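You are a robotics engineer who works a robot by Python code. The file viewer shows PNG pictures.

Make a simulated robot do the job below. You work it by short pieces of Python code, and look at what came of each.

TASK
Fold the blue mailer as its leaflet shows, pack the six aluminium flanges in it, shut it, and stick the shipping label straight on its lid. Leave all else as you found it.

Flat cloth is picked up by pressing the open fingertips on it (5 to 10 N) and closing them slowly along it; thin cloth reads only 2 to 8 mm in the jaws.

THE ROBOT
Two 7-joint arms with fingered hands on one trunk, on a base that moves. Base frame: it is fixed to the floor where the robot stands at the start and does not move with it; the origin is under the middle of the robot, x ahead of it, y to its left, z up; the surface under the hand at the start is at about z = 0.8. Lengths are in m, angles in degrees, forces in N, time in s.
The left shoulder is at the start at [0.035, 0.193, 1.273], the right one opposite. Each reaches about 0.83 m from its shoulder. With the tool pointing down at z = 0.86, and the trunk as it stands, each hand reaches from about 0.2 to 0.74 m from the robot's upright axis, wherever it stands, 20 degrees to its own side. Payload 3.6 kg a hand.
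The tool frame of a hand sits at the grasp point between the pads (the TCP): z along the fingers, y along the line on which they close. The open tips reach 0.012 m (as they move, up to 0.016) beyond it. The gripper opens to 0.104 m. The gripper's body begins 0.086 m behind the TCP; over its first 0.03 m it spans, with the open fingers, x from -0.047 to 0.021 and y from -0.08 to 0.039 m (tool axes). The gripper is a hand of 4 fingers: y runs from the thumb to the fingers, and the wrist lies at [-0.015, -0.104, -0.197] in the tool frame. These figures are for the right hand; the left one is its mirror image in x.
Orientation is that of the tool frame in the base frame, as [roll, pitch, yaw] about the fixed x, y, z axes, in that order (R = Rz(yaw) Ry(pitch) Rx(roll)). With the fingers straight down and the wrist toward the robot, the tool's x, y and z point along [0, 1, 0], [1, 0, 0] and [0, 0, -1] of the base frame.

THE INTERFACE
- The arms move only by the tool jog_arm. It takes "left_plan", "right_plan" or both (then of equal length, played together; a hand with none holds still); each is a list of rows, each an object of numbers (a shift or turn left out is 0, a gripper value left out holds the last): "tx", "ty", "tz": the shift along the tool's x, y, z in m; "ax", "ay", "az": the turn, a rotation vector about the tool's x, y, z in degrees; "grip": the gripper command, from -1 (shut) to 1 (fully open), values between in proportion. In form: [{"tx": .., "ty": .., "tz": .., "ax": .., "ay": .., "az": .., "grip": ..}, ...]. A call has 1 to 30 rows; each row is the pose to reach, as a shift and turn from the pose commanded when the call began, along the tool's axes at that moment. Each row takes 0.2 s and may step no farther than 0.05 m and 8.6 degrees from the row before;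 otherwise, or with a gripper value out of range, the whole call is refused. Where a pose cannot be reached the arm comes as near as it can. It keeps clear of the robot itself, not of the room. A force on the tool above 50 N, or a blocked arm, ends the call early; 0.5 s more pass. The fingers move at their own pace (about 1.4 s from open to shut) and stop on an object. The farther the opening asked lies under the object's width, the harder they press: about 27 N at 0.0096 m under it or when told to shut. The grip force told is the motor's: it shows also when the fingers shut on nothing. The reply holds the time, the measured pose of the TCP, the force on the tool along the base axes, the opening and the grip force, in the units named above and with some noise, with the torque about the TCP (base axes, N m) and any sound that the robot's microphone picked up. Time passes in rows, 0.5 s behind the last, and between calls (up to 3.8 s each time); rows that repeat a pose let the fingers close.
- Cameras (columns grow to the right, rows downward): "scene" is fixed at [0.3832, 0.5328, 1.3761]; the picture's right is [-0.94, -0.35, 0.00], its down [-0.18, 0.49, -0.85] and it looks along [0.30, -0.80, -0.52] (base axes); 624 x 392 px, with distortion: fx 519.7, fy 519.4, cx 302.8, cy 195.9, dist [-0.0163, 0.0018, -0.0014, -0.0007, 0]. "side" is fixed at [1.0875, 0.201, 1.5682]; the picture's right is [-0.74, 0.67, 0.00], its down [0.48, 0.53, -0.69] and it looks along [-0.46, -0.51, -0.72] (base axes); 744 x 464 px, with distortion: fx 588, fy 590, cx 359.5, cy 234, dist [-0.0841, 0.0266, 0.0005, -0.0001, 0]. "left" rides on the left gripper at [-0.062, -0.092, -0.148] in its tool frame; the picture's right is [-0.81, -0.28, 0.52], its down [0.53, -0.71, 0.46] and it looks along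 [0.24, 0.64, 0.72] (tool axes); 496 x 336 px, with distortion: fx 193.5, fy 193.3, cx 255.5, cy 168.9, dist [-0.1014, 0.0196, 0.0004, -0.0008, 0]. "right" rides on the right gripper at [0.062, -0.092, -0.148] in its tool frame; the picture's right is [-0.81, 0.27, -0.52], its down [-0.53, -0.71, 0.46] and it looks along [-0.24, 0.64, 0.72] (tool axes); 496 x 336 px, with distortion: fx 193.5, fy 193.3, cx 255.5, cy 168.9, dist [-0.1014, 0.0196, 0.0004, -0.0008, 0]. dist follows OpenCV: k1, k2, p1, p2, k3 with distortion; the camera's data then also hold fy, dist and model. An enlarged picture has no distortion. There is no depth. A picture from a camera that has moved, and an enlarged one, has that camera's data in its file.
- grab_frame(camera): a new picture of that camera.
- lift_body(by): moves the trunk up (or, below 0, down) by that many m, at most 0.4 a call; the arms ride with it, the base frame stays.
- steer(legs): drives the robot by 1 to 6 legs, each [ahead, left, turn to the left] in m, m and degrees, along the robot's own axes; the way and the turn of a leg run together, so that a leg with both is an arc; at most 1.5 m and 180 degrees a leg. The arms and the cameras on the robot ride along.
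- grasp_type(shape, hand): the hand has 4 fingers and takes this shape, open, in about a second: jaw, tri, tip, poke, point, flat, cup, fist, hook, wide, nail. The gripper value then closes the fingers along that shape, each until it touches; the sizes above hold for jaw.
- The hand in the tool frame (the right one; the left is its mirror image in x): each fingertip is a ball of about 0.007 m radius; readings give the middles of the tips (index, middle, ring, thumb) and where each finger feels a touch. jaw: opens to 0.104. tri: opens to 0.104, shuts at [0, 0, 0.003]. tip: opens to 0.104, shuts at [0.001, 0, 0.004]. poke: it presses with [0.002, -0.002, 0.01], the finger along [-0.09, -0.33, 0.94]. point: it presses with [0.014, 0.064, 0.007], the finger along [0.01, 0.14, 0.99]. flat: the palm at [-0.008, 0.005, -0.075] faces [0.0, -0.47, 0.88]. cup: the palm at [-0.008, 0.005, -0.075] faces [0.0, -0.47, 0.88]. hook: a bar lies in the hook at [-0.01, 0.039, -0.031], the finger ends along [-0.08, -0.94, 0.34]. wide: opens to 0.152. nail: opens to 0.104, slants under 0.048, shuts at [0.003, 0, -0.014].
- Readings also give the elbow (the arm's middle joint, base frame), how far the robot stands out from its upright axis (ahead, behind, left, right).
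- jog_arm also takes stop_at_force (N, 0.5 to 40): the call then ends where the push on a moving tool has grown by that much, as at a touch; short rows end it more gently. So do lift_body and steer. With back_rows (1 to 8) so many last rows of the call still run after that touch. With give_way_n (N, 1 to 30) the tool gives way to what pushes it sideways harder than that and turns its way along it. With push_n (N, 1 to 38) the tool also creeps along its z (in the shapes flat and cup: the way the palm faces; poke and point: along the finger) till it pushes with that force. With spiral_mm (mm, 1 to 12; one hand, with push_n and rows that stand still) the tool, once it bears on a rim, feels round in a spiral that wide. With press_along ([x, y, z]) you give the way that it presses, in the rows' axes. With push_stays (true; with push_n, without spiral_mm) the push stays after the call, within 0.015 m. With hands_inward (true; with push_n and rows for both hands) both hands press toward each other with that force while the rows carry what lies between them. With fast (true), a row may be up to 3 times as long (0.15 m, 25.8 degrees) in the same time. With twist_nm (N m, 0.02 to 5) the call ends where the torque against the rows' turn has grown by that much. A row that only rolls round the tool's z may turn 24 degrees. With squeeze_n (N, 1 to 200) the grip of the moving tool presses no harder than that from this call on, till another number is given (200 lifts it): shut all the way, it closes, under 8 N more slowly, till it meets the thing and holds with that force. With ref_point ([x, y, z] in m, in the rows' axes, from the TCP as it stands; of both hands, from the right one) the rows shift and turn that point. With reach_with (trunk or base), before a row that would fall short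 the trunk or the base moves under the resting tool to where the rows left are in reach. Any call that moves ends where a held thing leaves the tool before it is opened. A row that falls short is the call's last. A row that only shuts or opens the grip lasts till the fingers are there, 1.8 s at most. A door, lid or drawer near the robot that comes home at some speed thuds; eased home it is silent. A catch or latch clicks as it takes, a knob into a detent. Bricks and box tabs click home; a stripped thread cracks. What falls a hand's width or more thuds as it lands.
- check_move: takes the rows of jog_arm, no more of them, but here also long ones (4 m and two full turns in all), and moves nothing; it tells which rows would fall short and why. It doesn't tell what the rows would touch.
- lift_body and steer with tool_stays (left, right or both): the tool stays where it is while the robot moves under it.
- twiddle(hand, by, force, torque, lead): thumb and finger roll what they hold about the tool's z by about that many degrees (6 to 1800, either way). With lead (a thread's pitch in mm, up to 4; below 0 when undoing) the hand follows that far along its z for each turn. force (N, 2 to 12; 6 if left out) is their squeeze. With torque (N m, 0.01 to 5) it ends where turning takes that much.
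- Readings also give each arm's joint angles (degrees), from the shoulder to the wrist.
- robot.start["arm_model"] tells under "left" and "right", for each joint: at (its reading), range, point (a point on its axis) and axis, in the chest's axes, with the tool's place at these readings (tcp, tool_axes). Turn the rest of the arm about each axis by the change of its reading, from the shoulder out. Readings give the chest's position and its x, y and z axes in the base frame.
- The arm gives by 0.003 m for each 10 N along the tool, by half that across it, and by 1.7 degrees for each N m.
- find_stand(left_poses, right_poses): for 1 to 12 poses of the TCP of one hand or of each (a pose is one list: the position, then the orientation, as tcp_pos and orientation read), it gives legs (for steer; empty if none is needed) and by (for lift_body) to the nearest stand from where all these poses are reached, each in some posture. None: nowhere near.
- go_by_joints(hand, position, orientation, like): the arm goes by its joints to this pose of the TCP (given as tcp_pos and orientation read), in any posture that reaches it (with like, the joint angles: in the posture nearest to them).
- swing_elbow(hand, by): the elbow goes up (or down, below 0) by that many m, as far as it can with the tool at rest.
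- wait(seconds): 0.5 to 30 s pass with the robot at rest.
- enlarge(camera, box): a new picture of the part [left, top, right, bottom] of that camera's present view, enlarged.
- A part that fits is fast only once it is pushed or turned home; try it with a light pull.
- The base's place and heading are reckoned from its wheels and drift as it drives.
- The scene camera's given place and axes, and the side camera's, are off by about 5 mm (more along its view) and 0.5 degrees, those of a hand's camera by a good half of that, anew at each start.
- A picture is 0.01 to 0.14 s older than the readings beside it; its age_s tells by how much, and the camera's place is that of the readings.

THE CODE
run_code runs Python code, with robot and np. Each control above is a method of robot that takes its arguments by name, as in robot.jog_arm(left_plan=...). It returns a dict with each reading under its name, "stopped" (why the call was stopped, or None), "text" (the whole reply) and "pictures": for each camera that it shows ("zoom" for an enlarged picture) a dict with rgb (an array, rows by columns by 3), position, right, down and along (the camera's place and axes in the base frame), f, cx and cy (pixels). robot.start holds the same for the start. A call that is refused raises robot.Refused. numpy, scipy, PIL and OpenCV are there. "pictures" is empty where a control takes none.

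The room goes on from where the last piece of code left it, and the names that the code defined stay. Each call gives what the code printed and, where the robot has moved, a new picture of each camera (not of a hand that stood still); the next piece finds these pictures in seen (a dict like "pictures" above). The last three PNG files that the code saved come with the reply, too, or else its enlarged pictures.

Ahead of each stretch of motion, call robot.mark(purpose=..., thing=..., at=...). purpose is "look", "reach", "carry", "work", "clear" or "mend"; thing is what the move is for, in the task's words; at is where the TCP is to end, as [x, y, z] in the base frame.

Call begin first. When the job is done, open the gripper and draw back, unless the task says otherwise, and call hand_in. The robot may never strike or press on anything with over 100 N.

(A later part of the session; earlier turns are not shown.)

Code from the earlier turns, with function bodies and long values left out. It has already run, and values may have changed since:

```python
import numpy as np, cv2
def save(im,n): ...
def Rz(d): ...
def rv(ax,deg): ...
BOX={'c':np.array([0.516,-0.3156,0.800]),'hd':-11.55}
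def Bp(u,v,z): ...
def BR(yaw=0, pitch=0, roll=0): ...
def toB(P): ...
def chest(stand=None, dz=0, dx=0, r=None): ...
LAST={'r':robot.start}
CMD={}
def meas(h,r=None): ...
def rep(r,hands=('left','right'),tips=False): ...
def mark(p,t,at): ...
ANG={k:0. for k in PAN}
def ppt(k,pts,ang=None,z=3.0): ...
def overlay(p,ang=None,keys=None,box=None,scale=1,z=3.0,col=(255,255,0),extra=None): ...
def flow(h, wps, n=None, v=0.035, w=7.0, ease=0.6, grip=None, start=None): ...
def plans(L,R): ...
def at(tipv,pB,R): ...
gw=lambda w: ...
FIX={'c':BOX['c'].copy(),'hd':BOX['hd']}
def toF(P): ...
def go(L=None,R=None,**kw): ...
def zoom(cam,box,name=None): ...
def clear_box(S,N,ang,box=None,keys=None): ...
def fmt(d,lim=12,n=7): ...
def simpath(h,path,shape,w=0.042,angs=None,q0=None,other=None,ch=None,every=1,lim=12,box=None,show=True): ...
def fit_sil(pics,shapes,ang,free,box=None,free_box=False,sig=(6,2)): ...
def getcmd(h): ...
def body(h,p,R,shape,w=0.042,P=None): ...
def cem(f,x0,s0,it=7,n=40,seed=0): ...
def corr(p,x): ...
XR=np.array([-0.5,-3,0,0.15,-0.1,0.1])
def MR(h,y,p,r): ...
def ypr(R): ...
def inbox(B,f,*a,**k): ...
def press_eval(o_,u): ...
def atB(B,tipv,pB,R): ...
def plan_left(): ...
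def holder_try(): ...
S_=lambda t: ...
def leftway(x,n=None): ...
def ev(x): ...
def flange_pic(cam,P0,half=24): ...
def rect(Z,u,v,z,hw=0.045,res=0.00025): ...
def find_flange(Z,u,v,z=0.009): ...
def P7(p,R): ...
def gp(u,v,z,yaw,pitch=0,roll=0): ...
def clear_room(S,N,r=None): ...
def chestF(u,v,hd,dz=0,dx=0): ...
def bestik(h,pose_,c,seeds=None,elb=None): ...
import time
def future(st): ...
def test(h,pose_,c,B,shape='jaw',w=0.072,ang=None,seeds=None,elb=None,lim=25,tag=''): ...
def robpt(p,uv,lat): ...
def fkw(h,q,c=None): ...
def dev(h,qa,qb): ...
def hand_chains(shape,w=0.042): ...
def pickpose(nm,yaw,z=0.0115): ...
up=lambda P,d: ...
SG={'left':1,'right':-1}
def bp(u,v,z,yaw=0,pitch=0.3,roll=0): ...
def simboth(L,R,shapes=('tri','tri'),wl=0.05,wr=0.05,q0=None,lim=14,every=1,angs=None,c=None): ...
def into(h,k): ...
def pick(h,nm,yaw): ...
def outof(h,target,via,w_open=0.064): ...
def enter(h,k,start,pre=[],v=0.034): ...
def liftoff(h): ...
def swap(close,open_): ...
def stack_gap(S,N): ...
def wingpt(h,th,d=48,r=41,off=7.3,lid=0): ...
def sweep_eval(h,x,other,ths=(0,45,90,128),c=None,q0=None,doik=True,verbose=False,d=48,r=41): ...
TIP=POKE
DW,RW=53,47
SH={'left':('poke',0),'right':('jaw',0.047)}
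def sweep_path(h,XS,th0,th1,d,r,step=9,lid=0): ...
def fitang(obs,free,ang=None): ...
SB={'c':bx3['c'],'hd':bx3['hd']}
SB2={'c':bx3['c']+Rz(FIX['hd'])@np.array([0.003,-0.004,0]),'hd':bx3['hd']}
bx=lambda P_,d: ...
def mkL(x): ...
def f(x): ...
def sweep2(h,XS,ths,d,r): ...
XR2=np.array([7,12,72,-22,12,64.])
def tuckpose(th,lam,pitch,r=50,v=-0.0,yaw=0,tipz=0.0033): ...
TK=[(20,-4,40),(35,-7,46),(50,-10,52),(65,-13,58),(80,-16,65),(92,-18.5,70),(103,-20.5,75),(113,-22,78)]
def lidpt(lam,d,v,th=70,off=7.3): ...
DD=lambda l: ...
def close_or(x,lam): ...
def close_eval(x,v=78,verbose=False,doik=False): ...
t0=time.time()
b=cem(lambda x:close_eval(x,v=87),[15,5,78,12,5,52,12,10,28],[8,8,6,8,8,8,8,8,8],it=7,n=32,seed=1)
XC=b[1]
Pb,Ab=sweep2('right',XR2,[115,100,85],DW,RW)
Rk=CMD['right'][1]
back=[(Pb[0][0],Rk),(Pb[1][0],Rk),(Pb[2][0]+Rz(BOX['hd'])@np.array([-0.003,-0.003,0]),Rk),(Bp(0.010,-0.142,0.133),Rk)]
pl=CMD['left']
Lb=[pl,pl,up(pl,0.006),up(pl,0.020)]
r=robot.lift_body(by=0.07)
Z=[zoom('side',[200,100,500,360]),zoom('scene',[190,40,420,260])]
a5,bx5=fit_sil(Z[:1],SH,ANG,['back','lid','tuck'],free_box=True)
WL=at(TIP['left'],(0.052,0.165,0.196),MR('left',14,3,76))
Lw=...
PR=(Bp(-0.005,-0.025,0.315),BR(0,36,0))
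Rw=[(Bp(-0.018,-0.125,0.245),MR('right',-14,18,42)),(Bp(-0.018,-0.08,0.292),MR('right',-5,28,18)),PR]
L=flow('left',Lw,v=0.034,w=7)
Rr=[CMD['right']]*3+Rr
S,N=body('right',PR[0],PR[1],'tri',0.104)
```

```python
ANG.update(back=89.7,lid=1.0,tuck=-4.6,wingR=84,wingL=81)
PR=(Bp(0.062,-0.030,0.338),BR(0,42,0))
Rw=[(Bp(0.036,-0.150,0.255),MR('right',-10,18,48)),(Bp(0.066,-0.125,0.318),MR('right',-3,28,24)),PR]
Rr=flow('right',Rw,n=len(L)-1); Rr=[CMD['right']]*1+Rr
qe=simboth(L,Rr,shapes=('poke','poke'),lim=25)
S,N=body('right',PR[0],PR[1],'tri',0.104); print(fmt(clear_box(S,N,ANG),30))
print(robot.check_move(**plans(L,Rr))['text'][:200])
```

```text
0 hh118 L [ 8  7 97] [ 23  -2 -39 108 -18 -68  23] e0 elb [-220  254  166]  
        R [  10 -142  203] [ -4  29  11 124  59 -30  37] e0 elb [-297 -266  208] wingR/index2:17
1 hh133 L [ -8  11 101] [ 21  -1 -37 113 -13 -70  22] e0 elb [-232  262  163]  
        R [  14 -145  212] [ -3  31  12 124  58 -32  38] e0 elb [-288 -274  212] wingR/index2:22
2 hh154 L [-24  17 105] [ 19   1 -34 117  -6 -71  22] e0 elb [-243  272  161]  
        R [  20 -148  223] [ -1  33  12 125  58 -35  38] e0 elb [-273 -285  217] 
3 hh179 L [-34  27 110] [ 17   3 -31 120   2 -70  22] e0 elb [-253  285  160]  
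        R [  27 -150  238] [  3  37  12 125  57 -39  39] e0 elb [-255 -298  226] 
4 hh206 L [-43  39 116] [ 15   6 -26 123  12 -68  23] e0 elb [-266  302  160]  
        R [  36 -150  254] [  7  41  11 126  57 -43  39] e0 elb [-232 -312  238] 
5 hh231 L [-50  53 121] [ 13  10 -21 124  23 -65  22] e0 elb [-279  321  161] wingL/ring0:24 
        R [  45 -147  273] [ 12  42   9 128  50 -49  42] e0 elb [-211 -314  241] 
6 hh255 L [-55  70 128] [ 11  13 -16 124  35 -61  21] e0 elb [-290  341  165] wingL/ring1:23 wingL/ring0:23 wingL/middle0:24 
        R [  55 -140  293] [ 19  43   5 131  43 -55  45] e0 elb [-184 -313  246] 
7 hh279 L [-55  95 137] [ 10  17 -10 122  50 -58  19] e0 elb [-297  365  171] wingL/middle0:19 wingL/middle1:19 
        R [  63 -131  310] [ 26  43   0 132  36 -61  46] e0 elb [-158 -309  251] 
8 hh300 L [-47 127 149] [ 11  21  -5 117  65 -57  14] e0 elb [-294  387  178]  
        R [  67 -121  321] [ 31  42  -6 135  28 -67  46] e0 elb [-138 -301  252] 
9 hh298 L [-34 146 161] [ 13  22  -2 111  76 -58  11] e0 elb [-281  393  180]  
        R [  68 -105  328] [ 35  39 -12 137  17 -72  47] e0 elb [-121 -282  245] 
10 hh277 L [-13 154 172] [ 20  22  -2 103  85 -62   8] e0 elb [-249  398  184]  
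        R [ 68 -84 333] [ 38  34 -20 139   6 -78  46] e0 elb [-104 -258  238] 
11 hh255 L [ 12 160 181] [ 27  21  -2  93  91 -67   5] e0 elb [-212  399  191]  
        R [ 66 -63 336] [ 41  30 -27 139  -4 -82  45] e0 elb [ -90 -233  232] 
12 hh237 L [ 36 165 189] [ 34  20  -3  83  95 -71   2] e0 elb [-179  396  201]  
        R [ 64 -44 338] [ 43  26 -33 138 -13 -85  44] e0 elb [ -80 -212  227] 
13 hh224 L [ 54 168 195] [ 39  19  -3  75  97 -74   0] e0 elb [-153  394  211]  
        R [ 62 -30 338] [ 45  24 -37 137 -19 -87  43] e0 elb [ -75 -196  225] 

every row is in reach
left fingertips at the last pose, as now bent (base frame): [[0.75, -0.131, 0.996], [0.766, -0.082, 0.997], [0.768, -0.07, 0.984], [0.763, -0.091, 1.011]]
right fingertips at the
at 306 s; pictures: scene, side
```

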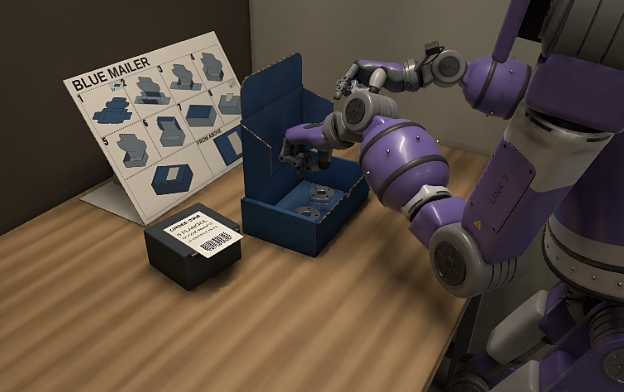

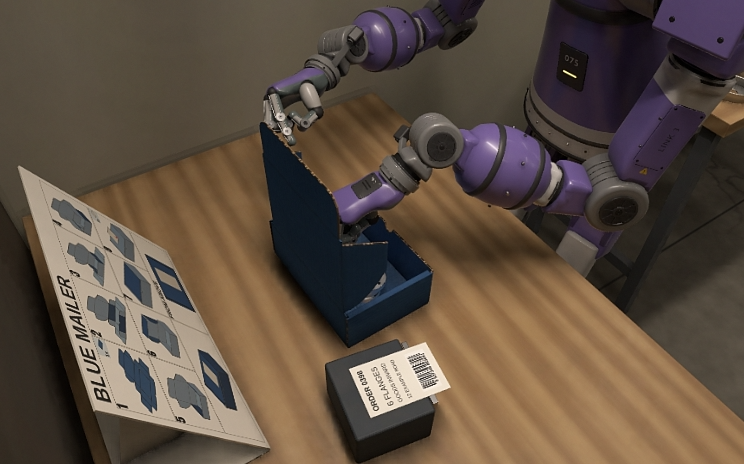

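```python
Rw=[(Bp(0.034,-0.136,0.250),MR('right',-14,20,42)),(Bp(0.064,-0.100,0.320),MR('right',-6,32,16)),PR]
Rr=flow('right',Rw,n=len(L)-1); Rr=[CMD['right']]*1+Rr
o=simpath('right',Rr,'poke',0,lim=25)
vmin=min(toF(x[1][3])[1] for x in o); t=robot.check_move(**plans(L,Rr))['text']; print(vmin,t[:60], max(x[0][3] for x in o))
if vmin>-0.298 and t.startswith('every'):
    mark('reach','tuck flap of the mailer',PR[0])
    r=go(L,Rr); rep(r)
    r=robot.grasp_type(shape='tri',hand='right'); rep(r,('right',)); SH['right']=('jaw',0.1); print(getcmd('right'))
    Z=[zoom('side',[200,60,500,360]),zoom('scene',[190,20,420,260])]
```

```text
0 [ -4  29  11 124  59 -30  37] e0 elb [-297 -266  208] wingR/index2:17
1 [ -3  29  11 125  56 -33  38] e0 elb [-291 -265  207] wingR/index2:18
2 [ -1  29  12 127  51 -37  40] e0 elb [-282 -264  205] wingR/index2:20
3 [  2  29  11 129  46 -42  42] e0 elb [-269 -265  204] wingR/index2:25
4 [  5  30  10 131  41 -47  43] e0 elb [-251 -268  205] 
5 [ 10  32   8 133  37 -53  44] e0 elb [-229 -272  208] 
6 [ 15  32   5 135  30 -59  45] e0 elb [-206 -270  208] 
7 [ 21  32   0 137  24 -66  45] e0 elb [-176 -265  211] tuck/index2:24
8 [ 28  32  -6 138  17 -72  45] e0 elb [-147 -257  216] tuck/index2:20
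9 [ 33  31 -12 138  11 -78  43] e0 elb [-123 -247  221] tuck/index2:21
10 [ 36  28 -18 139   2 -80  42] e0 elb [-110 -232  219] tuck/index2:25
11 [ 39  25 -25 139  -7 -83  41] e0 elb [ -98 -212  217] 
12 [ 41  22 -30 138 -15 -85  40] e0 elb [ -90 -194  215] 
13 [ 42  20 -34 137 -20 -86  39] e0 elb [ -85 -181  213] 
-0.27222934178875774 every row is in reach
left fingertips at the last pose, as n 138.91980097771614
t 308.9 stopped: None
  left tcpB [ 51.8 168.8 194.6] F [ 0.9  0.2 -0.3] w 0.0001 ff 0.0 elbowB [-0.293  0.377  0.227] q [ 40  27 -15  76 108 -65  -2]
    tipsB [[50.3, 164.8, 196.1], [59.0, 216.2, 196.5], [59.5, 227.6, 184.1], [56.9, 207.1, 210.2]]
  right tcpB [ 61.  -29.1 339.7] F [0.3 0.1 0.9] w 0.0 ff 0.1 elbowB [-0.236 -0.232  0.209] q [ 42  20 -34 137 -21 -86  39]
    tipsB [[63.0, -27.0, 337.1], [27.2, -37.7, 372.8], [18.3, -52.9, 375.8], [31.2, -23.1, 368.2]]
   | left joints allow a turn about the tool's z of: [50.0, -130.0]
   | right joints allow a turn about the tool's z of: [80.0, -310.0]
t 308.9 stopped: None
  left tcpB [ 51.8 168.8 194.6] F [ 0.9  0.2 -0.3] w 0.0001 ff 0.0 elbowB [-0.293  0.377  0.227] q [ 40  27 -15  76 108 -65  -2]
  right tcpB [ 61.  -29.1 339.7] F [0.3 0.1 0.9] w 0.0 ff 0.1 elbowB [-0.236 -0.232  0.209] q [ 42  20 -34 137 -21 -86  39]
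   | left joints allow a turn about the tool's z of: [50.0, -130.0]
   | right joints allow a turn about the tool's z of: [80.0, -310.0]
t 309.8 stopped: None
  right tcpB [ 61.3 -29.3 339.4] F [-1.  -1.3  0.5] w 0.0945 ff 0.1 elbowB [-0.236 -0.232  0.209] q [ 42  20 -34 137 -20 -86  39]
[ 0.305  -0.5096 -0.4147]
at 310 s; pictures: scene, right, left, side, 795_zoom.png, 796_zoom.png
```

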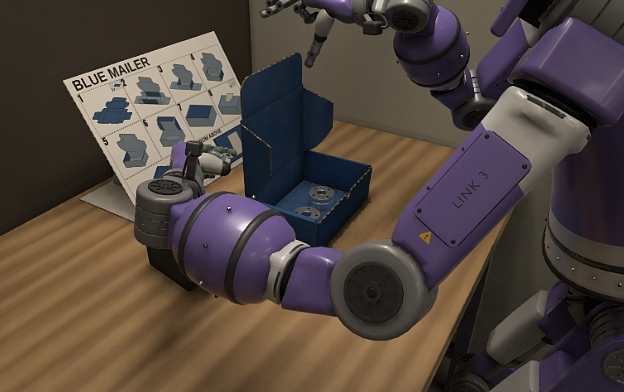

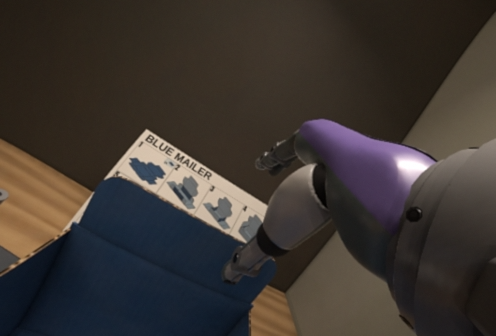

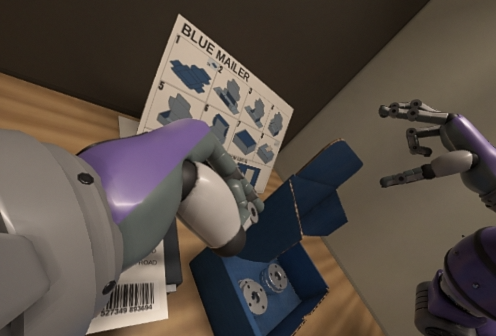

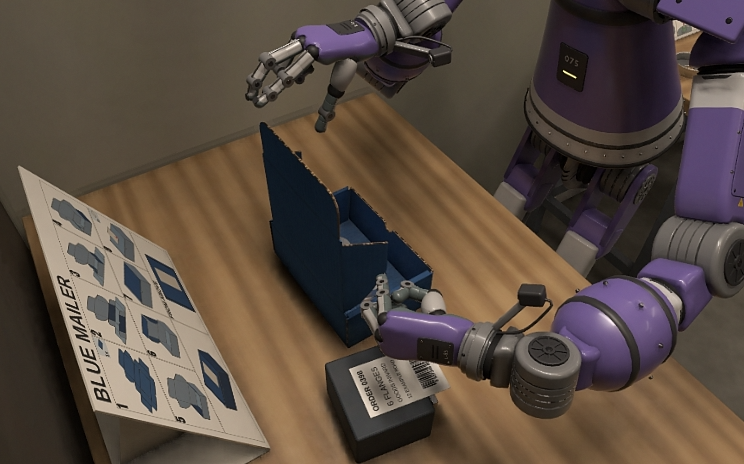

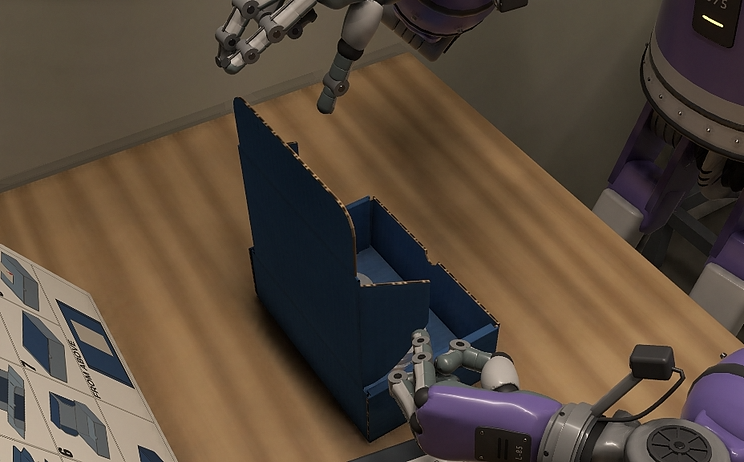

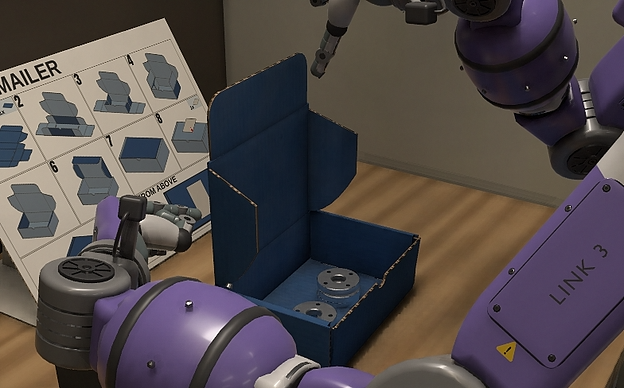

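```python
VT=-0.018
T0,a0=tuckpose(18,-3.5,40,v=VT); print(toB(T0[0])*1000)
pre=(Bp(0.0745,VT,0.277),BR(0,40,0))
Rr=flow('right',[(Bp(0.069,-0.022,0.305),BR(0,41,0)),pre],v=0.016,grip=gw(0.052))
for x,w_ in zip(Rr,[0.09,0.075,0.06,0.052,0.052,0.052]):
    S,N=body('right',x[0],x[1],'tri',0.052); print((toB(x[0])*1000).round(0),fmt(clear_box(S,N,ANG),30,3))
mark('reach','tuck flap of the mailer',T0[0])
r=go(None,Rr+[T0+(gw(0.03),),T0+(-1,)],squeeze_n=14); rep(r,('right',)); SH['right']=('jaw',0.005)
Z=[zoom('side',[200,60,500,360]),zoom('scene',[190,20,420,260])]; zl=zoom('left',[260,90,440,260])
```

```text
[ 72.9193 -18.     277.6705]
[ 64. -27. 330.] 
[ 67. -24. 316.] tuck/thumb3:28
[ 70. -21. 300.] tuck/middle2:21 tuck/index2:21 tuck/thumb3:24
[ 73. -19. 286.] tuck/index2:13 tuck/middle2:14 tuck/thumb3:20
[ 74. -18. 277.] tuck/index2:11 tuck/middle2:11 tuck/middle1:14
t 314.1 stopped: None
  right tcpB [ 73.  -17.9 277.1] F [-0.7  0.3 -0.2] w 0.0028 ff 14.0 elbowB [-0.267 -0.234  0.2  ] q [ 36  20 -36 130 -24 -78  44]
    tipsB [[78.7, -9.7, 277.2], [77.5, -27.3, 278.4], [27.7, -43.0, 321.3], [65.9, -17.7, 266.8]]
   | right_touch: [[0.0084, 0.0088, -0.0153], [-0.0097, -0.0006, 0.0001], -, [0.0001, -0.0081, 0.0052]]
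   | right joints allow a turn about the tool's z of: [80.0, -310.0]
t 314.1 stopped: None
  right tcpB [ 73.  -17.9 277.1] F [-0.7  0.3 -0.2] w 0.0028 ff 14.0 elbowB [-0.267 -0.234  0.2  ] q [ 36  20 -36 130 -24 -78  44]
   | right_touch: [[0.0084, 0.0088, -0.0153], [-0.0097, -0.0006, 0.0001], -, [0.0001, -0.0081, 0.0052]]
   | right joints allow a turn about the tool's z of: [80.0, -310.0]
at 314 s; pictures: scene, right, side, 799_zoom.png, 800_zoom.png, 801_zoom.png
```

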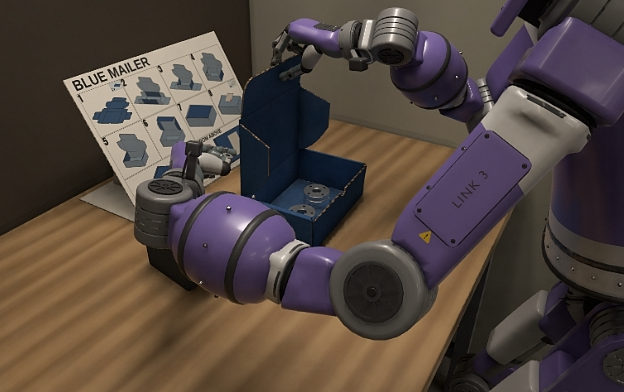

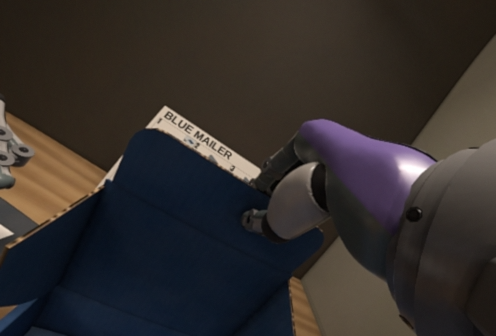

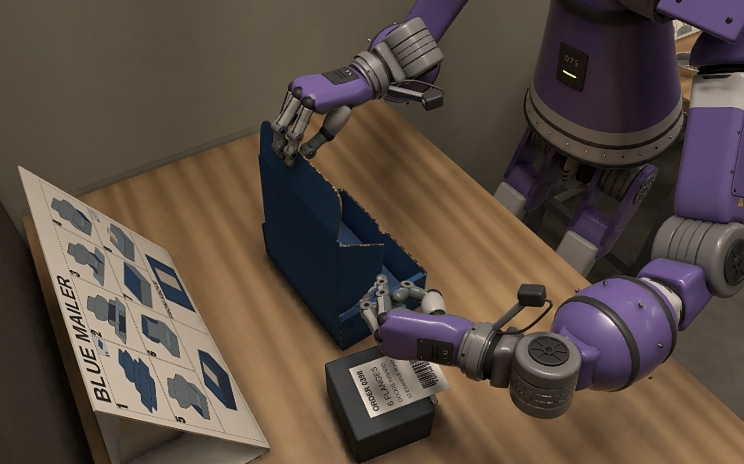

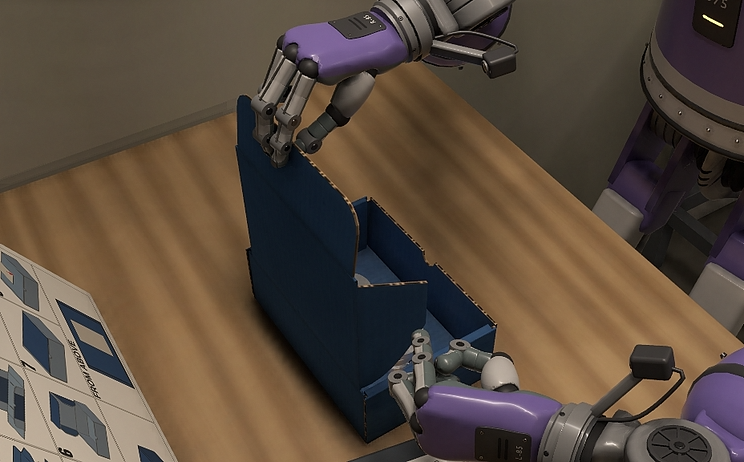

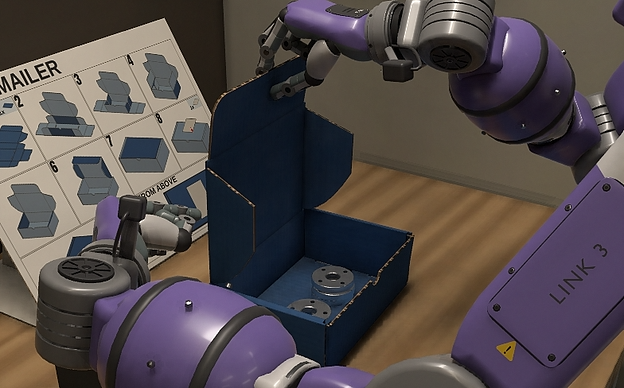

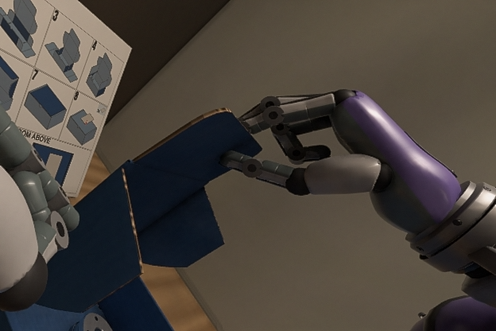

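```python
a=dict(ANG); a.update(tuck=14,lid=1)
B0={'c':SB['c']+Rz(FIX['hd'])@np.array([0.007,0,0]),'hd':SB['hd']}
a5,bx5=fit_sil(Z[:1],SH,a,['back','lid','tuck'],box=B0,free_box=True)
def setbox(bx):
    global SB,SB2
    SB=dict(bx); SB2={'c':bx['c']+Rz(FIX['hd'])@np.array([0.003,-0.004,0]),'hd':bx['hd']}
    BOX.update({'c':bx['c']+Rz(FIX['hd'])@np.array([-0.0012,0,0]),'hd':bx['hd']})
setbox(bx5); ANG.update({k:a5[k] for k in ('back','lid','tuck')})
save(inbox(SB,overlay,Z[0],a5),'o1.png'); save(overlay(zl,a5),'o2.png')
print((toB(meas('right')[0])*1000).round(1),(toB(tuckpose(a5['tuck'],a5['lid'],40,v=VT)[0][0])*1000).round(1))
```

```text
sil {'back': 91.2, 'lid': -1.0, 'tuck': 3.7} box [149.1  58.6   0. ] 1.42
[ 69.7 -17.7 277.1] [ 69.4 -18.  279.4]
at 314 s; pictures: o1.png, o2.png
```

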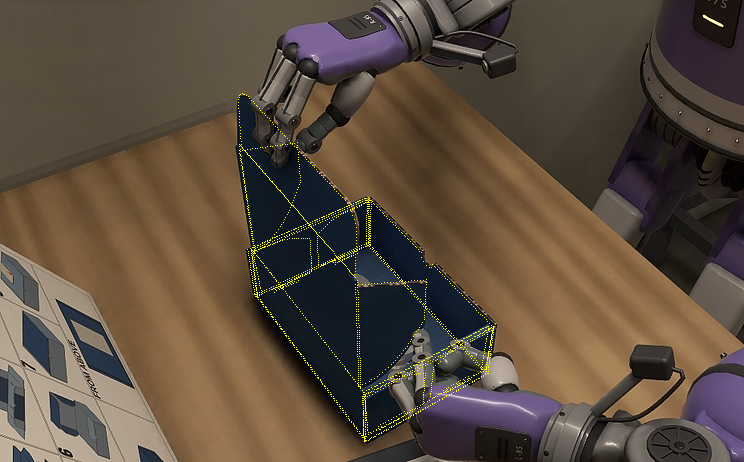

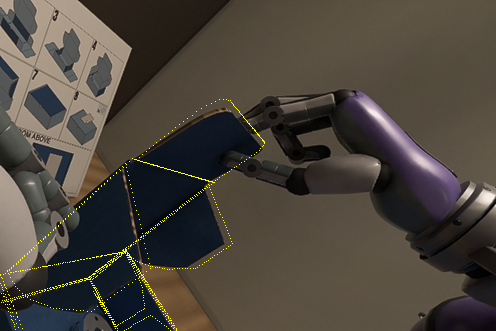

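```python
ths=np.array([26,36,46,56,66,75,84,92,99,105.]); tk=np.array(TK)
def tpose(th): 
    return tuckpose(th,np.interp(th,[15,35,65,113],[-2,-5.5,-12,-21]),np.interp(th,tk[:,0],tk[:,2]),r=49,v=VT)
Rr=[tpose(t)[0] for t in ths]; AA=[tpose(t)[1] for t in ths]
qe=simboth(None,Rr,shapes=('poke','tri'),wr=0.003,angs=AA,lim=-3,every=3)
mark('work','tuck flap of the mailer',Rr[-1][0])
r=go(None,Rr,stop_at_force=16); rep(r,('right',))
Z=[zoom('side',[200,60,500,360]),zoom('scene',[170,20,400,260])]; zl=zoom('left',[220,90,420,290])
```

```text
0 hh178 L [ 50 168 195] [ 41  27 -15  75 108 -65  -2] e0 elb [-157  427  227]  
        R [ 61 -18 274] [ 33  21 -38 131 -29 -75  46] e0 elb [-126 -188  194] 
3 hh173 L [ 50 168 195] [ 41  27 -15  75 108 -65  -2] e0 elb [-157  427  227]  
        R [ 60 -18 260] [ 26  23 -40 127 -49 -60  60] e0 elb [-164 -202  185] 
6 hh167 L [ 50 168 195] [ 41  27 -15  75 108 -65  -2] e0 elb [-157  427  227]  
        R [ 64 -18 241] [ 21  23 -42 117 -75 -51  83] e0 elb [-187 -203  180] 
9 hh164 L [ 50 168 195] [ 41  27 -15  75 108 -65  -2] e0 elb [-157  427  227]  
        R [ 70 -18 223] [ 23  23 -45 106 -95 -54 103] e0 elb [-180 -203  182] 
t 317.2 stopped: None
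  right tcpB [ 69.3 -17.8 224.8] F [-1.5 -0.4  6.3] w 0.0032 ff 13.6 elbowB [-0.337 -0.251  0.18 ] q [ 22  23 -44 106 -96 -53 104]
    tipsB [[74.1, -8.5, 228.8], [73.0, -26.0, 229.0], [4.4, -43.0, 235.5], [69.5, -16.0, 215.6]]
   | right_touch: [[0.0079, 0.0011, 0.0048], [-0.0091, 0.0008, 0.0042], -, [0.0014, -0.002, -0.0002]]
   | right joints allow a turn about the tool's z of: [70.0, -280.0]
t 317.2 stopped: None
  right tcpB [ 69.3 -17.8 224.8] F [-1.5 -0.4  6.3] w 0.0032 ff 13.6 elbowB [-0.337 -0.251  0.18 ] q [ 22  23 -44 106 -96 -53 104]
   | right_touch: [[0.0079, 0.0011, 0.0048], [-0.0091, 0.0008, 0.0042], -, [0.0014, -0.002, -0.0002]]
   | right joints allow a turn about the tool's z of: [70.0, -280.0]
at 317 s; pictures: scene, right, side, 804_zoom.png, 805_zoom.png, 806_zoom.png
```

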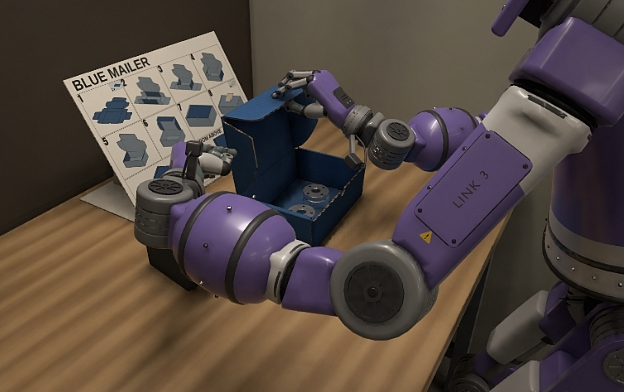

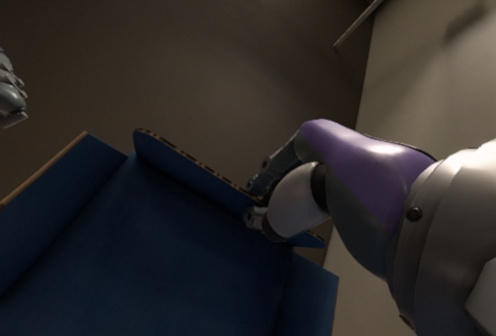

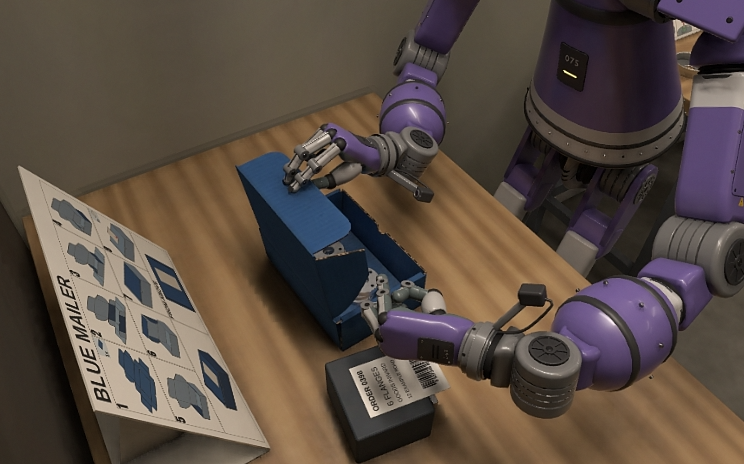

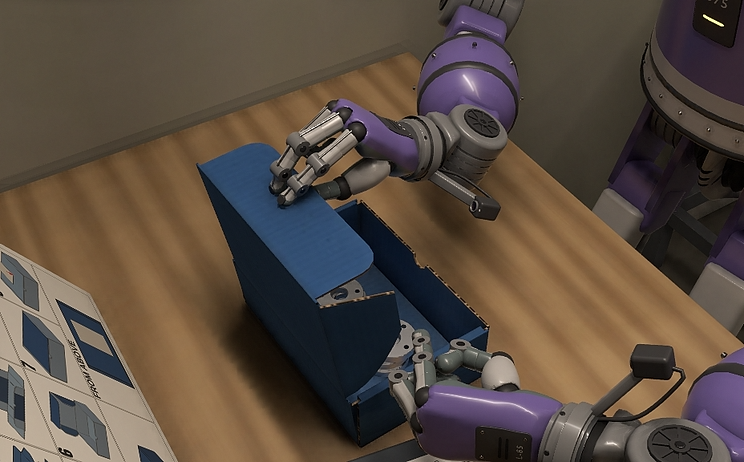

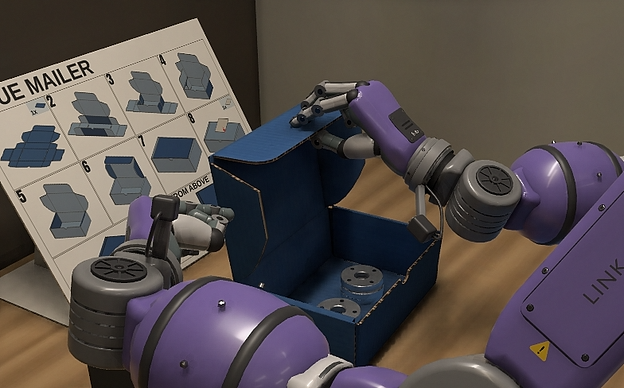

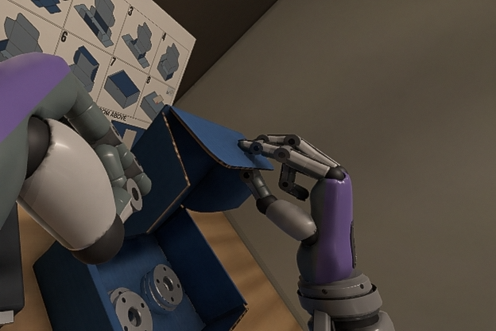

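```python
a=dict(ANG); a.update(tuck=103,lid=-17,back=89)
B0={'c':SB['c']+Rz(FIX['hd'])@np.array([0.006,0,0]),'hd':SB['hd']}
a5,bx5=fit_sil(Z[:1],SH,a,['back','lid','tuck'],box=B0,free_box=True)
setbox(bx5)
a6,_=fit_sil(Z[1:],SH,a5,['lid','tuck'],box=SB2)
save(inbox(SB,overlay,Z[0],a5),'o1.png'); save(overlay(zl,a5),'o2.png'); save(inbox(SB2,overlay,Z[1],a5),'o3.png')
print((toB(meas('right')[0])*1000).round(1),(toB(tuckpose(a5['tuck'],a5['lid'],75,r=49,v=VT)[0][0])*1000).round(1))
```

```text
sil {'back': 86.0, 'lid': -4.8, 'tuck': 98.3} box [159.4  57.8   0. ] 2.79
sil {'lid': -6.5, 'tuck': 95.8} box [162.4  53.8   0. ] 2.79
[ 58.5 -18.2 224.8] [ 32.8 -18.  223.5]
at 317 s; pictures: o1.png, o2.png, o3.png
```

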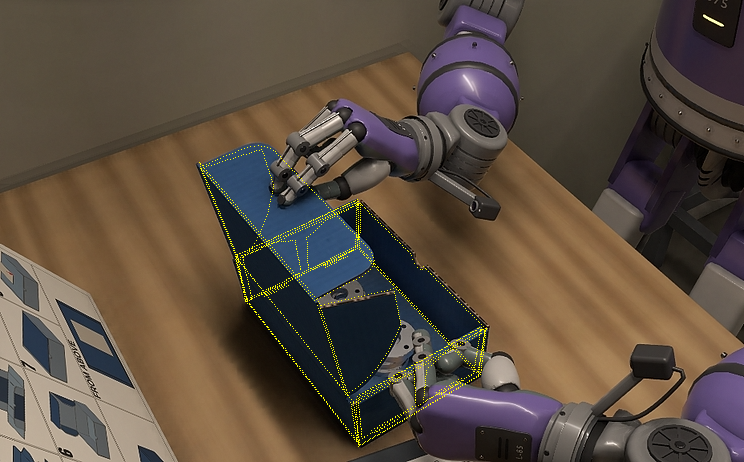

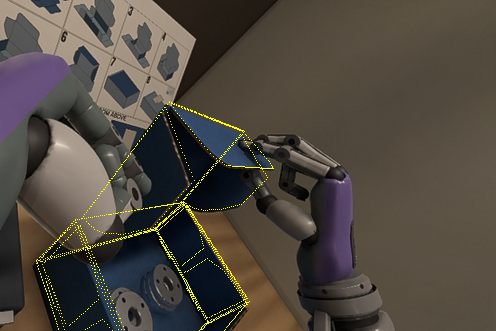

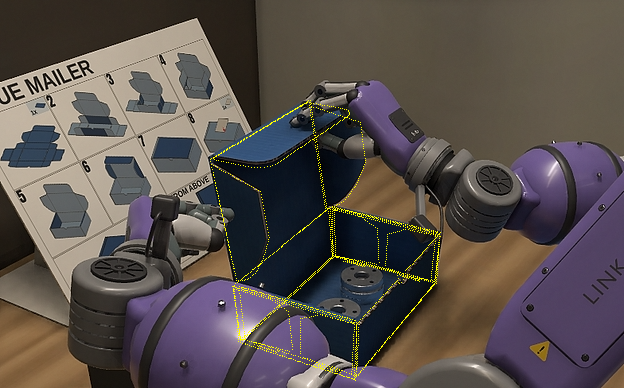

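```python
ANG.update(back=86,lid=-5.2,tuck=97.5)
getcmd('right'); p,R=CMD['right']; print(toB(p)*1000, ypr(R))
P1=(p+[0,0,-0.0025],rv(Rz(BOX['hd'])@np.array([0,1,0]),-2.5)@R); P2=(p+[0,0,-0.005],rv(Rz(BOX['hd'])@np.array([0,1,0]),-5)@R)
print((P2[1][:,2]@Rz(BOX['hd'])).round(2),(R[:,2]@Rz(BOX['hd'])).round(2))
mark('work','tuck flap of the mailer',P2[0])
r=go(None,[P1,P2],stop_at_force=8); rep(r,('right',))
Z=[zoom('side',[200,60,500,360]),zoom('scene',[170,20,400,260])]; zl=zoom('left',[220,90,420,290])
a=dict(ANG); a['tuck']=107
a5,bx5=fit_sil(Z[:1],SH,a,['back','lid','tuck'],box=SB,free_box=True); setbox(bx5)
a6,_=fit_sil(Z[1:],SH,a5,['lid','tuck'],box=SB2)
save(inbox(SB,overlay,Z[0],a5),'o1.png'); save(overlay(zl,a5),'o2.png'); save(inbox(SB2,overlay,Z[1],a5),'o3.png')
```

```text
[ 59.3319 -18.9408 222.4068] [-1.3707 75.6    -0.    ]
[ 0.99 -0.02 -0.16] [ 0.97 -0.02 -0.25]
t 318.1 stopped: None
  right tcpB [ 59.8 -19.  220.7] F [ 0.4 -1.5  5.8] w 0.0032 ff 14.1 elbowB [-0.341 -0.242  0.185] q [  24   23  -47  100 -104  -57  112]
    tipsB [[64.6, -9.9, 225.2], [63.0, -27.4, 225.2], [-6.4, -42.6, 225.7], [60.9, -17.2, 211.5]]
   | right_touch: [[0.0093, 0.0009, 0.0053], [-0.0083, 0.0004, 0.0056], -, [0.0017, -0.0045, -0.0005]]
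   | right joints allow a turn about the tool's z of: [80.0, -270.0]
t 318.1 stopped: None
  right tcpB [ 59.8 -19.  220.7] F [ 0.4 -1.5  5.8] w 0.0032 ff 14.1 elbowB [-0.341 -0.242  0.185] q [  24   23  -47  100 -104  -57  112]
   | right_touch: [[0.0093, 0.0009, 0.0053], [-0.0083, 0.0004, 0.0056], -, [0.0017, -0.0045, -0.0005]]
   | right joints allow a turn about the tool's z of: [80.0, -270.0]
sil {'back': 85.5, 'lid': -4.5, 'tuck': 108.2} box [159.2  57.1   0. ] 2.68
sil {'lid': -6.3, 'tuck': 99.5} box [162.2  53.1   0. ] 2.68
at 318 s; pictures: scene, right, side, o1.png, o2.png, o3.png
```

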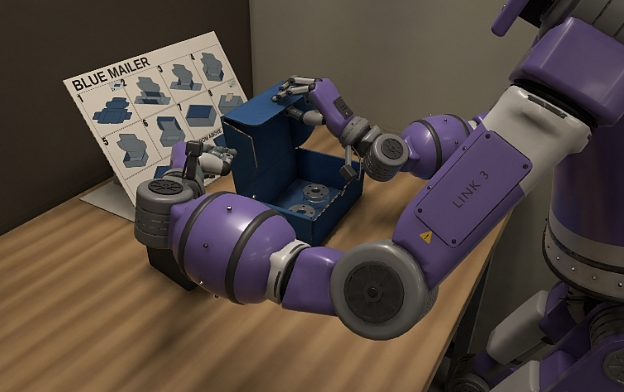

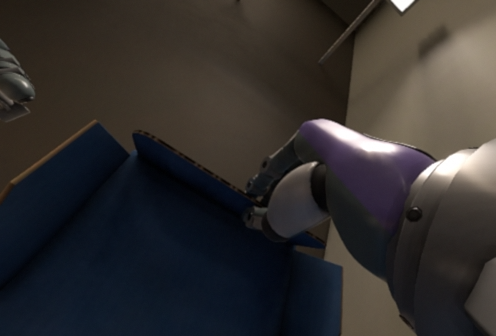

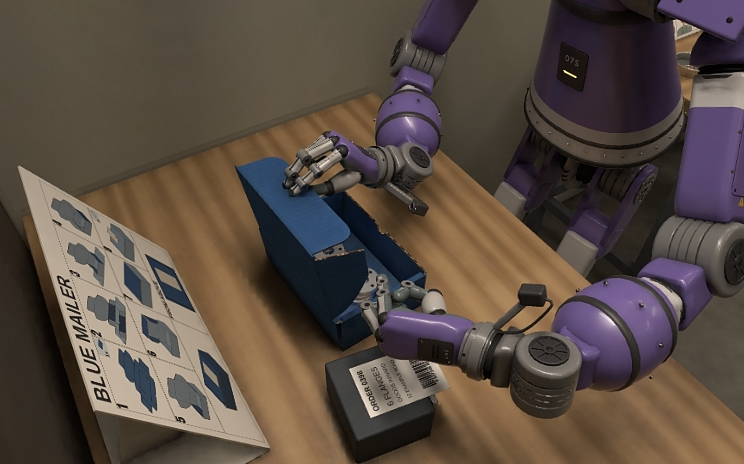

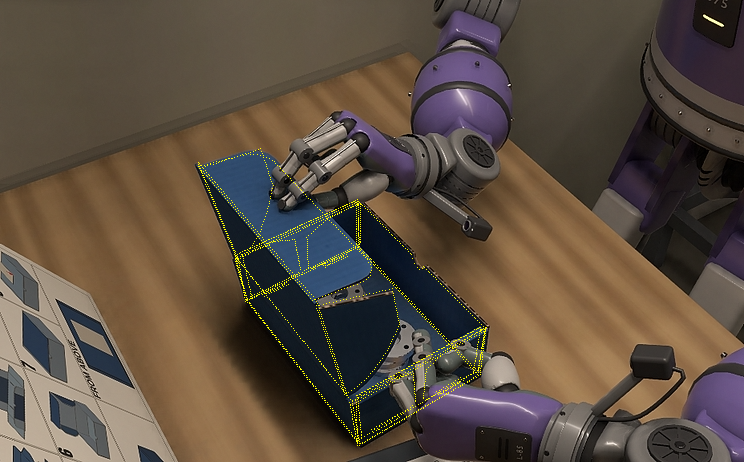

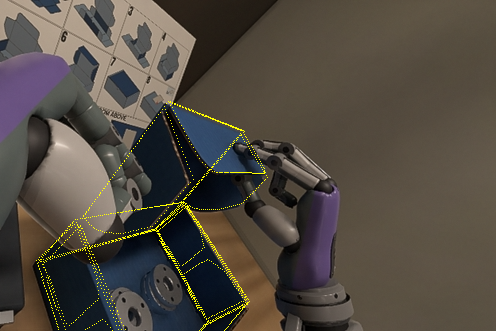

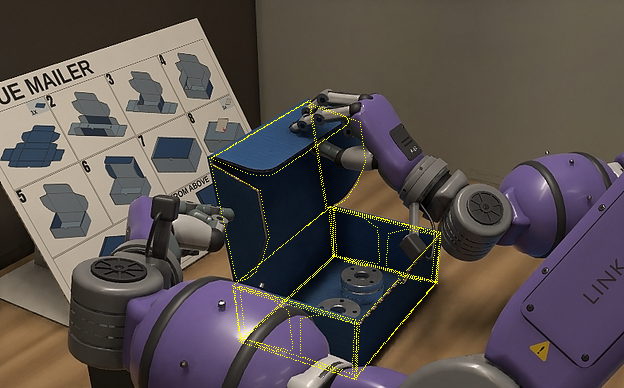

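```python
ANG.update(back=85.5,lid=-4.5,tuck=105)
getcmd('right'); yw=ypr(CMD['right'][1])[0]
rev=[tuckpose(th,lam,pt,r=44,v=-0.019,yaw=yw)[0] for th,lam,pt in [(96,-4.3,76),(85,-4,71),(74,-3.5,66),(64,-3,61)]]
print([(toB(x[0])*1000).round(0) for x in rev])
e=rev[-1]; zt=e[1][:,2]
HOV=(Bp(0.022,-0.028,0.303),BR(0,30,0))
Rr=[x+(None,) for x in rev[:-1]]+[e+(gw(0.02),),(e[0]-zt*0.004,e[1],gw(0.04))]+flow('right',[(e[0]-zt*0.034+[0,0,0.004],BR(yw,55,0)),HOV],start=(e[0]-zt*0.004,e[1]),v=0.02,w=6,grip=gw(0.06))
a=dict(ANG); a.update(lid=-3,tuck=62)
Pt=ppt('lid',[(153+125,87)],a,z=-7.3)[0]; print(Pt)
WL2=at(TIP['left'],Pt+[0.010,0.045,0],MR('left',*XC[:3]))
L=[CMD['left']]*5+flow('left',[WL2],n=len(Rr)-5)
wr=[0.003]*3+[0.01,0.025,0.04,0.05,0.06]
qe=simboth(L,Rr,shapes=('poke','tri'),wr=wr,angs=[tuckpose(th,lam,0)[1] for th,lam in [(96,-4.3),(85,-4),(74,-3.5),(64,-3)]]+[a],lim=15)
t=robot.check_move(**plans(L,Rr))['text']; print(t[:100])
```

```text
[array([ 59., -19., 228.]), array([ 59., -19., 236.]), array([ 61., -19., 245.]), array([ 63., -19., 251.])]
[0.108 0.087 0.2  ]
0 hh166 L [ 44 169 195] [ 41  27 -15  75 108 -65  -2] e0 elb [-157  428  227]  
        R [ 59 -19 228] [ 22  23 -44 107 -95 -53 102] e0 elb [-184 -199  179] tuck/middle2:-0 tuck/thumb3:-0 tuck/index2:-0
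1 hh168 L [ 44 169 195] [ 41  27 -15  75 108 -65  -2] e0 elb [-157  428  227]  
        R [ 59 -19 236] [ 21  22 -41 112 -85 -50  92] e0 elb [-189 -196  177] tuck/middle2:-0 tuck/thumb3:-0 tuck/index2:0
2 hh171 L [ 44 169 195] [ 41  27 -15  75 108 -65  -2] e0 elb [-157  428  227]  
        R [ 61 -19 245] [ 21  21 -39 117 -74 -49  80] e0 elb [-188 -193  176] tuck/middle2:-0 tuck/thumb3:-0 tuck/index2:0
3 hh174 L [ 44 169 195] [ 41  27 -15  75 108 -65  -2] e0 elb [-157  428  227]  
        R [ 63 -19 251] [ 22  21 -38 120 -62 -51  69] e0 elb [-180 -190  177] tuck/middle2:3 tuck/thumb3:4 tuck/index2:4
4 hh173 L [ 44 169 195] [ 41  27 -15  75 108 -65  -2] e0 elb [-157  428  227]  
        R [ 59 -19 253] [ 22  21 -38 121 -62 -52  69] e0 elb [-182 -191  177] tuck/middle2:9 tuck/index2:9 tuck/ring1:10
5 hh170 L [ 51 166 196] [ 42  26 -15  73 108 -66  -2] e0 elb [-149  424  228]  
        R [ 49 -18 260] [ 22  21 -39 125 -58 -54  64] e0 elb [-183 -192  177] 
6 hh171 L [ 61 161 196] [ 44  24 -16  69 108 -66  -3] e0 elb [-137  417  231]  
        R [ 35 -18 269] [ 22  21 -39 130 -52 -59  58] e0 elb [-183 -192  177] 
7 hh175 L [ 75 155 197] [ 47  22 -16  64 109 -67  -5] e0 elb [-121  408  237]  
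        R [ 29 -19 279] [ 25  20 -38 134 -42 -66  50] e0 elb [-169 -188  180] 
8 hh181 L [ 89 149 197] [ 51  20 -17  59 109 -68  -7] e0 elb [-105  399  244]  
        R [ 25 -20 288] [ 29  19 -36 137 -32 -75  42] e0 elb [-148 -180  183] 
9 hh183 L [102 143 198] [ 54  18 -17  52 109 -69  -9] e0 elb [-88 389 253]  
        R [ 23 -22 295] [ 33  17 -34 139 -23 -84  37] e0 elb [-127 -170  189] 
10 hh185 L [113 138 199] [ 57  16 -17  46 109 -71 -11] e0 elb [-74 381 262]  
        R [ 22 -25 300] [ 37  16 -31 139 -17 -91  34] e0 elb [-109 -161  195] 
11 hh187 L [120 135 199] [ 60  15 -17  42 110 -71 -13] e0 elb [-64 375 270]  
        R [ 22 -28 303] [ 39  15 -30 139 -13 -95  32] e0 elb [ -98 -156  200] 
every row is in reach
left fingertips at the last pose, as now bent (base frame): [[0.821, -0.174, 1
at 318 s; pictures: scene, side
```

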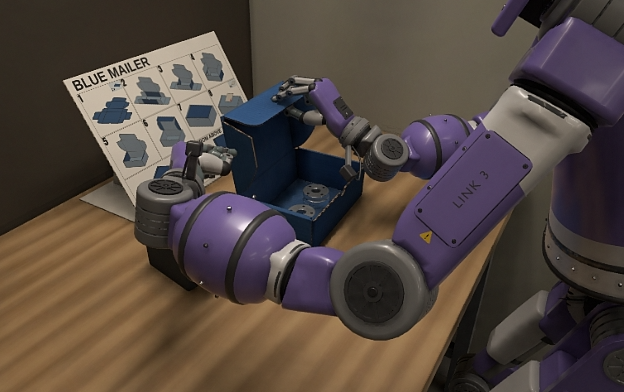

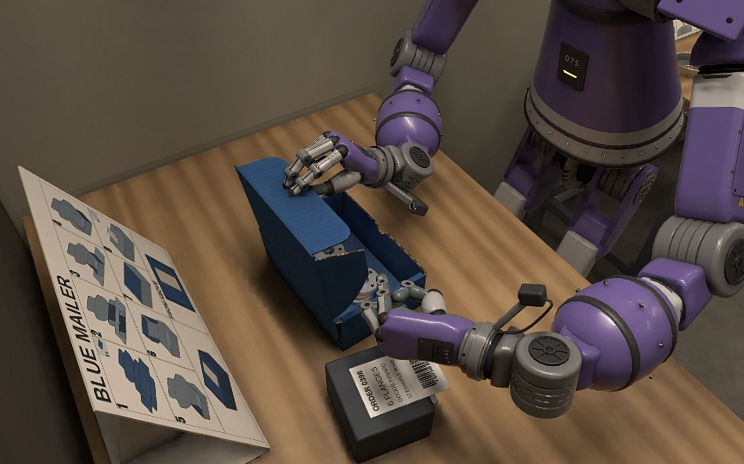

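```python
Rr=[x+(None,) for x in rev]+[e+(gw(0.036),)]+flow('right',[(e[0]-zt*0.034+[0,0,0.004],BR(yw,55,0)),HOV],start=e,v=0.02,w=6,grip=gw(0.06))
WL2=at(TIP['left'],Pt+[0.008,0.045,0],MR('left',12,3,80))
L=[CMD['left']]*5+flow('left',[WL2],n=len(Rr)-5)
mark('clear','tuck flap of the mailer',HOV[0])
r=go(L,Rr); rep(r); SH['right']=('jaw',0.06)
Z=[zoom('side',[200,60,500,360]),zoom('scene',[170,20,400,260])]; zr=corr(zoom('right',[0,100,330,336]),XR)
a=dict(ANG); a.update(tuck=62,lid=-2)
a5,bx5=fit_sil(Z[:1],SH,a,['back','lid','tuck'],box=SB,free_box=True); setbox(bx5)
a6,_=fit_sil(Z[1:],SH,a5,['lid','tuck'],box=SB2)
save(inbox(SB,overlay,Z[0],a5),'o1.png'); save(overlay(zr,a5),'o2.png'); save(inbox(SB2,overlay,Z[1],a5),'o3.png')
```

```text
t 322.1 stopped: None
  left tcpB [116.9 135.3 198.5] F [-0.5  0.3 -0.7] w 0.0001 ff 0.1 elbowB [-0.234  0.335  0.246] q [ 53  17 -16  54 107 -64  -8]
    tipsB [[115.6, 131.4, 200.3], [122.7, 183.0, 197.0], [122.7, 193.5, 183.9], [121.0, 174.8, 211.4]]
  right tcpB [ 23.7 -28.2 303. ] F [-0.1  0.1 -0.1] w 0.0588 ff 0.1 elbowB [-0.266 -0.198  0.197] q [ 38  14 -29 139 -14 -94  31]
    tipsB [[57.4, -19.3, 319.1], [57.7, -37.0, 317.9], [-9.6, -53.9, 346.0], [-7.9, -28.7, 281.3]]
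   | left joints allow a turn about the tool's z of: [20.0, -100.0]
   | right joints allow a turn about the tool's z of: [70.0, -280.0]
t 322.1 stopped: None
  left tcpB [116.9 135.3 198.5] F [-0.5  0.3 -0.7] w 0.0001 ff 0.1 elbowB [-0.234  0.335  0.246] q [ 53  17 -16  54 107 -64  -8]
  right tcpB [ 23.7 -28.2 303. ] F [-0.1  0.1 -0.1] w 0.0588 ff 0.1 elbowB [-0.266 -0.198  0.197] q [ 38  14 -29 139 -14 -94  31]
   | left joints allow a turn about the tool's z of: [20.0, -100.0]
   | right joints allow a turn about the tool's z of: [70.0, -280.0]
sil {'back': 86.4, 'lid': -4.1, 'tuck': 66.9} box [161.3  57.2   0. ] 1.77
sil {'lid': -4.2, 'tuck': 65.3} box [164.3  53.2   0. ] 1.77
at 322 s; pictures: scene, right, left, side, o1.png, o2.png, o3.png
```

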